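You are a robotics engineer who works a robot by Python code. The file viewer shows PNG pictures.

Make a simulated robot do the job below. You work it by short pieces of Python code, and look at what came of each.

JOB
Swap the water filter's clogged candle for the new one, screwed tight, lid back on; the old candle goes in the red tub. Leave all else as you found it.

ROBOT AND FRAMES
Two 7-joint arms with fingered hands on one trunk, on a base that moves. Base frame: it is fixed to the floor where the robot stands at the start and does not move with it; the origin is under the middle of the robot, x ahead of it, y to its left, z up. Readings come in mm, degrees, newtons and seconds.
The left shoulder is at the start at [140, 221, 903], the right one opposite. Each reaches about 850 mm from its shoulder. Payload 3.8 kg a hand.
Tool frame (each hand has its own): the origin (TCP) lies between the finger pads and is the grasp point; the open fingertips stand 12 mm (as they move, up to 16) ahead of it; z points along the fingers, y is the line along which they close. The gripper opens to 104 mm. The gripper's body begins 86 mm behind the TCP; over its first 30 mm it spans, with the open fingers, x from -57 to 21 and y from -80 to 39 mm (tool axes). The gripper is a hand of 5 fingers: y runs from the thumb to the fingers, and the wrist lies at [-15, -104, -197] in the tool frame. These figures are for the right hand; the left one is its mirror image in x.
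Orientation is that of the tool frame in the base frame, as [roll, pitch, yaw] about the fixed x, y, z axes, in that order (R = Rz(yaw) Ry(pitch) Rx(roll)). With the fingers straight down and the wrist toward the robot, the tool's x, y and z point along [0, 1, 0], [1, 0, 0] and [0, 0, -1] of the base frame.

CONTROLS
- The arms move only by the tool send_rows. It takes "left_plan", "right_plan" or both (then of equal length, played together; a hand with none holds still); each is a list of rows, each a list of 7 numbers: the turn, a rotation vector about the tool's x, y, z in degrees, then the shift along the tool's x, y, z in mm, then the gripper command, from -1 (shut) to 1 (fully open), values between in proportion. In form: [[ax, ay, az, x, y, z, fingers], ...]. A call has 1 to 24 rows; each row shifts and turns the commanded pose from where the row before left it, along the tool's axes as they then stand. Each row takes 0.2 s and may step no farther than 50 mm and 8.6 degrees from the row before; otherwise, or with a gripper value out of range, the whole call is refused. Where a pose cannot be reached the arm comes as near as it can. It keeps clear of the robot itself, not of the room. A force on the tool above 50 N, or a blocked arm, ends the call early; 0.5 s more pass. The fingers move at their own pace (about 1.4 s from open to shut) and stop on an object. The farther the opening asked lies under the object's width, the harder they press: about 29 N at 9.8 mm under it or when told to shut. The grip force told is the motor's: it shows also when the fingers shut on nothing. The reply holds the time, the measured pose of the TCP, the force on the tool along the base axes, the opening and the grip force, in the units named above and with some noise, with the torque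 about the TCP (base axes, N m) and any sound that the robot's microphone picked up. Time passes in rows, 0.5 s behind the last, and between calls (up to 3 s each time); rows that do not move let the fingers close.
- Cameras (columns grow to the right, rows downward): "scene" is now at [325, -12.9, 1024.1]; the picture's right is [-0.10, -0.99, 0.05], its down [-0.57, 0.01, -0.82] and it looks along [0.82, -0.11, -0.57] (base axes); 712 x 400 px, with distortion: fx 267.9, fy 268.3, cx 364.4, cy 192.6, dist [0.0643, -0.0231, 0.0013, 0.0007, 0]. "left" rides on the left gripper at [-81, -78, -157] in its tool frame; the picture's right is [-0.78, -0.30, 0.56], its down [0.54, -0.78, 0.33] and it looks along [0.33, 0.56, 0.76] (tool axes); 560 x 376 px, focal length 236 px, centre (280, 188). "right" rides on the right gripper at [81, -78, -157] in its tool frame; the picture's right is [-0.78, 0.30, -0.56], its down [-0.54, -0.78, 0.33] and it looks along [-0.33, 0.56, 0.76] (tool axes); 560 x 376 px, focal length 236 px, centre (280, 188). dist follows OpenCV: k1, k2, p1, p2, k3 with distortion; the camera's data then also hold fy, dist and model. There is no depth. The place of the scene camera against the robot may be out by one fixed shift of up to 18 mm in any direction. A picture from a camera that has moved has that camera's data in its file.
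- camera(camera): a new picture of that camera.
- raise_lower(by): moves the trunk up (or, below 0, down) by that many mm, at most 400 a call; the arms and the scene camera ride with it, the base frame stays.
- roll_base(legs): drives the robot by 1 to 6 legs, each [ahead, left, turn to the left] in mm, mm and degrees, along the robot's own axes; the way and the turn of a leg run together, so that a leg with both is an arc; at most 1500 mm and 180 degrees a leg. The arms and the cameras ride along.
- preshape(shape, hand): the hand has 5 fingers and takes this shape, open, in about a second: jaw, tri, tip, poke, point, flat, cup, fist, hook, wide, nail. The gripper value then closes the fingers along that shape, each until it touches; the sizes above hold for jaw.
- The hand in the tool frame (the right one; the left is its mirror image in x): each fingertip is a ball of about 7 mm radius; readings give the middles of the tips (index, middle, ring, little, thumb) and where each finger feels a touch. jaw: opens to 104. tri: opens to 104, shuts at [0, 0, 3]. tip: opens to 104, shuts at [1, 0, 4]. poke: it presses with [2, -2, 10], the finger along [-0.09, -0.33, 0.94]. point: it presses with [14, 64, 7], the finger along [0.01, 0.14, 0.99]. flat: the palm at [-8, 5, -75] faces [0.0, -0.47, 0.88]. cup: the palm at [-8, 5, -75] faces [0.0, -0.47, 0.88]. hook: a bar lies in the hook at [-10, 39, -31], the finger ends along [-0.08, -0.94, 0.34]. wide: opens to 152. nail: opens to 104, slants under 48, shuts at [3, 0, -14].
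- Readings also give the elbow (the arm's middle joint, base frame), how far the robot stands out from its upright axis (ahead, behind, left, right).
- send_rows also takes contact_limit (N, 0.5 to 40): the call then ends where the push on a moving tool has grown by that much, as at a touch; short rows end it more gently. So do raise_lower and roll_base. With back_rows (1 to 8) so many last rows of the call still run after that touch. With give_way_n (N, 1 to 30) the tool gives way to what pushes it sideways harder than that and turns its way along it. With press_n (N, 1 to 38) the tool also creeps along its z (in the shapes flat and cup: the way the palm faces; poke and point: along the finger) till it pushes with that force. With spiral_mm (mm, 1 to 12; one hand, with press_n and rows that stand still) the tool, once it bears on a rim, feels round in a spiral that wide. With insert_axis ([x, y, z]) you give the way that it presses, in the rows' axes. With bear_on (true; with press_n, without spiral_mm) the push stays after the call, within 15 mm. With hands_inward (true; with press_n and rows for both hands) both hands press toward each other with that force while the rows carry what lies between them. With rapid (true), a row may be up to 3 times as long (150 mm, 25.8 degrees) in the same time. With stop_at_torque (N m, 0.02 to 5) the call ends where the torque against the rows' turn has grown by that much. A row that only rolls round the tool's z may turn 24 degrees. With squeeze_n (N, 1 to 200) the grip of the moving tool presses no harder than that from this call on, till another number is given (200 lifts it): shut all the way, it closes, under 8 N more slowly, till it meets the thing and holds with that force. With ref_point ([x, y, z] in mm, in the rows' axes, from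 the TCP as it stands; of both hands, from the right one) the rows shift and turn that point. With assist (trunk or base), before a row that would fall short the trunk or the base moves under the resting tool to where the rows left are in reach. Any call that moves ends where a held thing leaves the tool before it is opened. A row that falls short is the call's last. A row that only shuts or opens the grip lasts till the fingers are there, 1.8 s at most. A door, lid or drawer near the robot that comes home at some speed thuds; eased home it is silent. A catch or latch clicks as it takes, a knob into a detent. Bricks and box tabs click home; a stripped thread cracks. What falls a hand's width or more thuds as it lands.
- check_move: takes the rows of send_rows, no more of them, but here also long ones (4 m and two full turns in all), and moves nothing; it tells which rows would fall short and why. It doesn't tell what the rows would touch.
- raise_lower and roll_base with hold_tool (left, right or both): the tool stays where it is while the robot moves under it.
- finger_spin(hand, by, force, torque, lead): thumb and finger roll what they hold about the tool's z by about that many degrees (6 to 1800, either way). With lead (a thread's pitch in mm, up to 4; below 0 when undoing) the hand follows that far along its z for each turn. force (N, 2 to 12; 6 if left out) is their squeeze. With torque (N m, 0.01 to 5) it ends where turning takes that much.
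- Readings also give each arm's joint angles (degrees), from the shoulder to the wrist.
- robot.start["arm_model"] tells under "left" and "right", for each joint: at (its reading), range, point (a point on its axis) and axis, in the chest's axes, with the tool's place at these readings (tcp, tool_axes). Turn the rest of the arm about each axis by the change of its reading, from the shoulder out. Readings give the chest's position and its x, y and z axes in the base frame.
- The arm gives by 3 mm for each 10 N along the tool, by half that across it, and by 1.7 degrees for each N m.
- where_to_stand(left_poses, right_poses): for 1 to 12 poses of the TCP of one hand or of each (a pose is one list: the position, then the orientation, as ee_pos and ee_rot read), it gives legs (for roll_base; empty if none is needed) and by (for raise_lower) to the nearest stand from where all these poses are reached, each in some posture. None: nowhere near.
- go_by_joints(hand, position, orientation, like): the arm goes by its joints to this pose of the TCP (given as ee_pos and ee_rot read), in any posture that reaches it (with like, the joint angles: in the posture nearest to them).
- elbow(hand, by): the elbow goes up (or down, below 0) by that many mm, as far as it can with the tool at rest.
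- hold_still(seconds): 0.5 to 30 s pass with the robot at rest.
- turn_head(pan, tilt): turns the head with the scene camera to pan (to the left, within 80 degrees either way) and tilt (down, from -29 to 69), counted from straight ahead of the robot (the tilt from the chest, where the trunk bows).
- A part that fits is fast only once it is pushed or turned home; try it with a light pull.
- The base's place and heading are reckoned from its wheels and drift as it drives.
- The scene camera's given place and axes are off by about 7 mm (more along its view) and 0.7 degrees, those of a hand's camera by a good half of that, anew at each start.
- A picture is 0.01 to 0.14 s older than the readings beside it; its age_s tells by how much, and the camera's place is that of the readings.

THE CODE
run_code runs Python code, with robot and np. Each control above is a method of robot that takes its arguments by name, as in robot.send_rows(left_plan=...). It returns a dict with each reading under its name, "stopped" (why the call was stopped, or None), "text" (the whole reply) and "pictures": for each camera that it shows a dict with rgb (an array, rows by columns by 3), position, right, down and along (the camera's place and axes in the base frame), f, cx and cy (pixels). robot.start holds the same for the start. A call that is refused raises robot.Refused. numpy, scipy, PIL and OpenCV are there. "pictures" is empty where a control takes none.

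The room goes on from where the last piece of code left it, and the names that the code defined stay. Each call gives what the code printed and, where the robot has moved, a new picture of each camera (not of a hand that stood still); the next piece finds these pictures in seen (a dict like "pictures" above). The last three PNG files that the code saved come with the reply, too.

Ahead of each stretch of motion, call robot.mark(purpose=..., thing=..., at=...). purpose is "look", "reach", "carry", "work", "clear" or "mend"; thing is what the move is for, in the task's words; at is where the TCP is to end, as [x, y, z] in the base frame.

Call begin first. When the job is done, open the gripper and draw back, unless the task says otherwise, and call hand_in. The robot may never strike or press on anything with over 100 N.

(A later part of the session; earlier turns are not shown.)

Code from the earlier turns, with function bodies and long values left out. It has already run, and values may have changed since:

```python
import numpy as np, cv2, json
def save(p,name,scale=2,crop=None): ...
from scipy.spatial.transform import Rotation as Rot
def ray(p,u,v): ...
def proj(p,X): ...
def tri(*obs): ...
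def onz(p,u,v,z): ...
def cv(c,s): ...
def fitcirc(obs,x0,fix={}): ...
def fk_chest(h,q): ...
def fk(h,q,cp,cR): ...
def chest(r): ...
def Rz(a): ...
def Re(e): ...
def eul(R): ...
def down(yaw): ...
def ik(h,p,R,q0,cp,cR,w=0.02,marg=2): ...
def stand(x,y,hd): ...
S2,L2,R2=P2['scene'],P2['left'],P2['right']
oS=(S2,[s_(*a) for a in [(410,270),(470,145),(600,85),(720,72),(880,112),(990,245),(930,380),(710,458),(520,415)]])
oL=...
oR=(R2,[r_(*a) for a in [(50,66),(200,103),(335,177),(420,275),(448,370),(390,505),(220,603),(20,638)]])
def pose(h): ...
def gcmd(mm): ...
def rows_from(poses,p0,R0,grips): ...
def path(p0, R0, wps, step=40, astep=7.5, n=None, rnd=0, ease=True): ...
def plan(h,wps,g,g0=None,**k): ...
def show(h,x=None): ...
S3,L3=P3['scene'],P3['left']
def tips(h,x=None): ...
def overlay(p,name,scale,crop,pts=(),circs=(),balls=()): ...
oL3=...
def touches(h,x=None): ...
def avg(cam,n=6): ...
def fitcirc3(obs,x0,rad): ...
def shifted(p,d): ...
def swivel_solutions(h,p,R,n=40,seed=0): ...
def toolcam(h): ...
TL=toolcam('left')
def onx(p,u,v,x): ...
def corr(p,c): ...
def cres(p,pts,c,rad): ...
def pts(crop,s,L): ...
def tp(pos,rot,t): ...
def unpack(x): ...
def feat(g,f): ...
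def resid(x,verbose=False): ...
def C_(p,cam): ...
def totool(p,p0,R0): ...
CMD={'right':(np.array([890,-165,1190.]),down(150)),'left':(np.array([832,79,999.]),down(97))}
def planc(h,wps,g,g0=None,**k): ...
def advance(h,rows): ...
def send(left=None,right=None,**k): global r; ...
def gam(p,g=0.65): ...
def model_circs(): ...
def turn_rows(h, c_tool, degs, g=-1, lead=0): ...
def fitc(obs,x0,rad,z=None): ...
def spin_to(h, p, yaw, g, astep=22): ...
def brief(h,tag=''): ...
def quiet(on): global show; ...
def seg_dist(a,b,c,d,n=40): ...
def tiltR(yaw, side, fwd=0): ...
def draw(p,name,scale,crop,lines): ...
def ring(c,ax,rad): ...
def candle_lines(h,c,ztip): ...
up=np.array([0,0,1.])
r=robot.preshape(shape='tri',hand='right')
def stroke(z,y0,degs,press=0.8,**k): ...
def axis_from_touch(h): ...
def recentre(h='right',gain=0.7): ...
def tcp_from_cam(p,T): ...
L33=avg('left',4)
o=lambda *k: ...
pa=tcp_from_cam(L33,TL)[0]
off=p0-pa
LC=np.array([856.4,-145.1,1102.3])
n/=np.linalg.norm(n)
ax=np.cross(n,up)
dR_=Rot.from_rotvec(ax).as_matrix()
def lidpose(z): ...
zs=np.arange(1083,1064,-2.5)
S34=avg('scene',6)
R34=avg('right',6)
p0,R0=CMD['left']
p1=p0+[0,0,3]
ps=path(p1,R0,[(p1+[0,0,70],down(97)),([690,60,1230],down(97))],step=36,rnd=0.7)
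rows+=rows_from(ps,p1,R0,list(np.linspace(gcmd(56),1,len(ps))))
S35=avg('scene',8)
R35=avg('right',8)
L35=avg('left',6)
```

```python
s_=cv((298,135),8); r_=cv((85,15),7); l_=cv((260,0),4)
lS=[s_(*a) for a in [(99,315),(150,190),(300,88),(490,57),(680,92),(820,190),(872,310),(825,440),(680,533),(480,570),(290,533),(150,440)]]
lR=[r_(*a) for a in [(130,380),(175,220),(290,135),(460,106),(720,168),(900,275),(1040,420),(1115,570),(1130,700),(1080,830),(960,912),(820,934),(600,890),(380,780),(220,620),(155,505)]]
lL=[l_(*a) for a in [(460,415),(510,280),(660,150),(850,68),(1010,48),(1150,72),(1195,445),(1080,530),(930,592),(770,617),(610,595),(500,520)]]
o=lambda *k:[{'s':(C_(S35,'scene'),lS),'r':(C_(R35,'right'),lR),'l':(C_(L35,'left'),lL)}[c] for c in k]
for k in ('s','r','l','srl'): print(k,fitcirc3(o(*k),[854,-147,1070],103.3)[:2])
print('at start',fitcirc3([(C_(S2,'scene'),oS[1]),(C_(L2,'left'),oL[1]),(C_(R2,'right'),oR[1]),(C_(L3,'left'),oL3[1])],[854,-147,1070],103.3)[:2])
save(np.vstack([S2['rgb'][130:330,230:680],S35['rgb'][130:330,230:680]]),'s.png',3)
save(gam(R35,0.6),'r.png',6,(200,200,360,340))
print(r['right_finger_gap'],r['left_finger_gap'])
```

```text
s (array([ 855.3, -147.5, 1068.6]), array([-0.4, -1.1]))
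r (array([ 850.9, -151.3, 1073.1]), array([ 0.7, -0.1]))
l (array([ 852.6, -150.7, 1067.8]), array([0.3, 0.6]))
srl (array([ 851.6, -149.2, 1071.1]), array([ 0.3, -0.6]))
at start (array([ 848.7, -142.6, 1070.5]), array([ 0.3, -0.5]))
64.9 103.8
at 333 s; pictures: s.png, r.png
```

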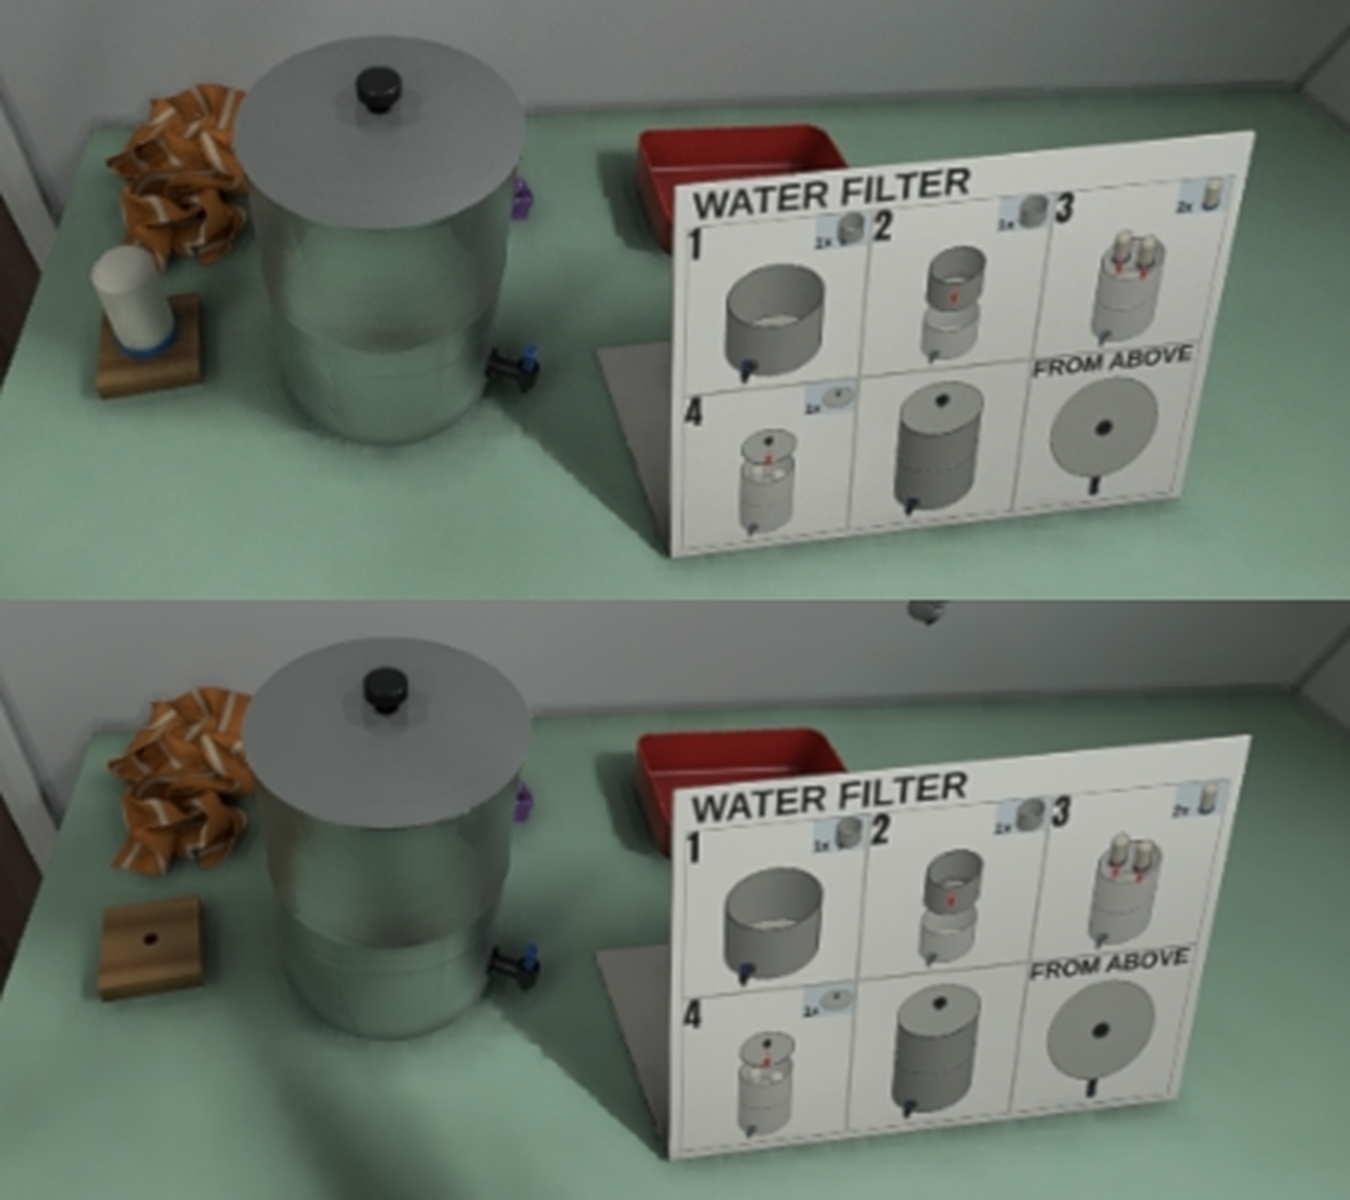

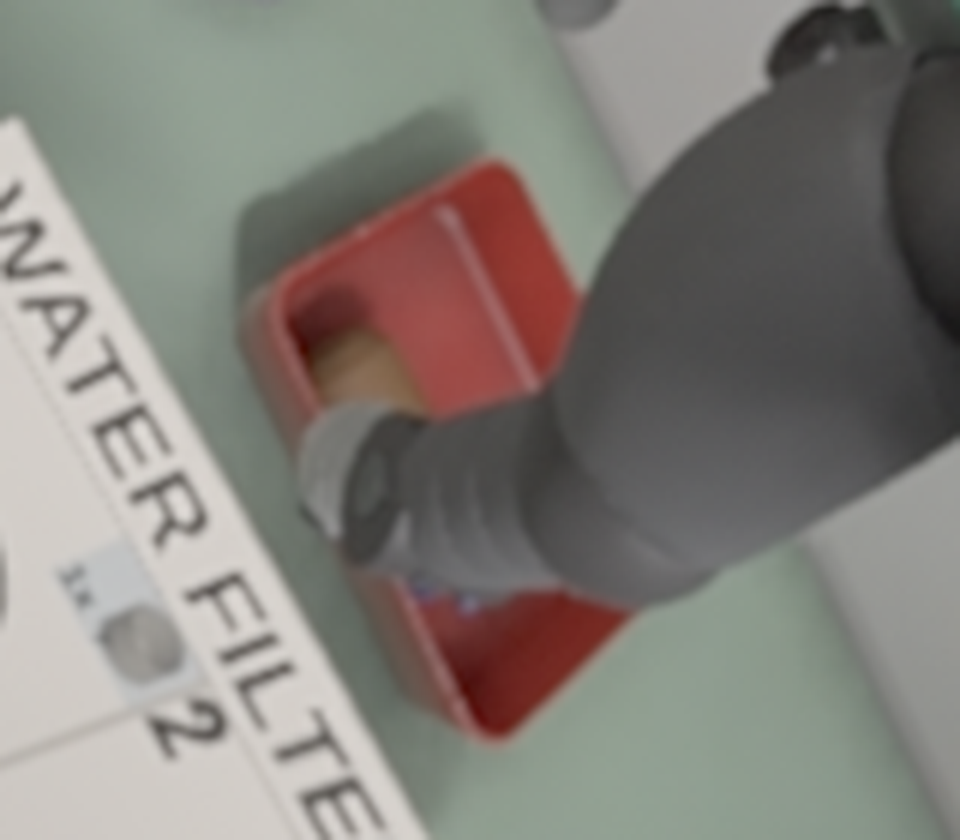

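Request:
hand_in()

```text
Handed in.
```

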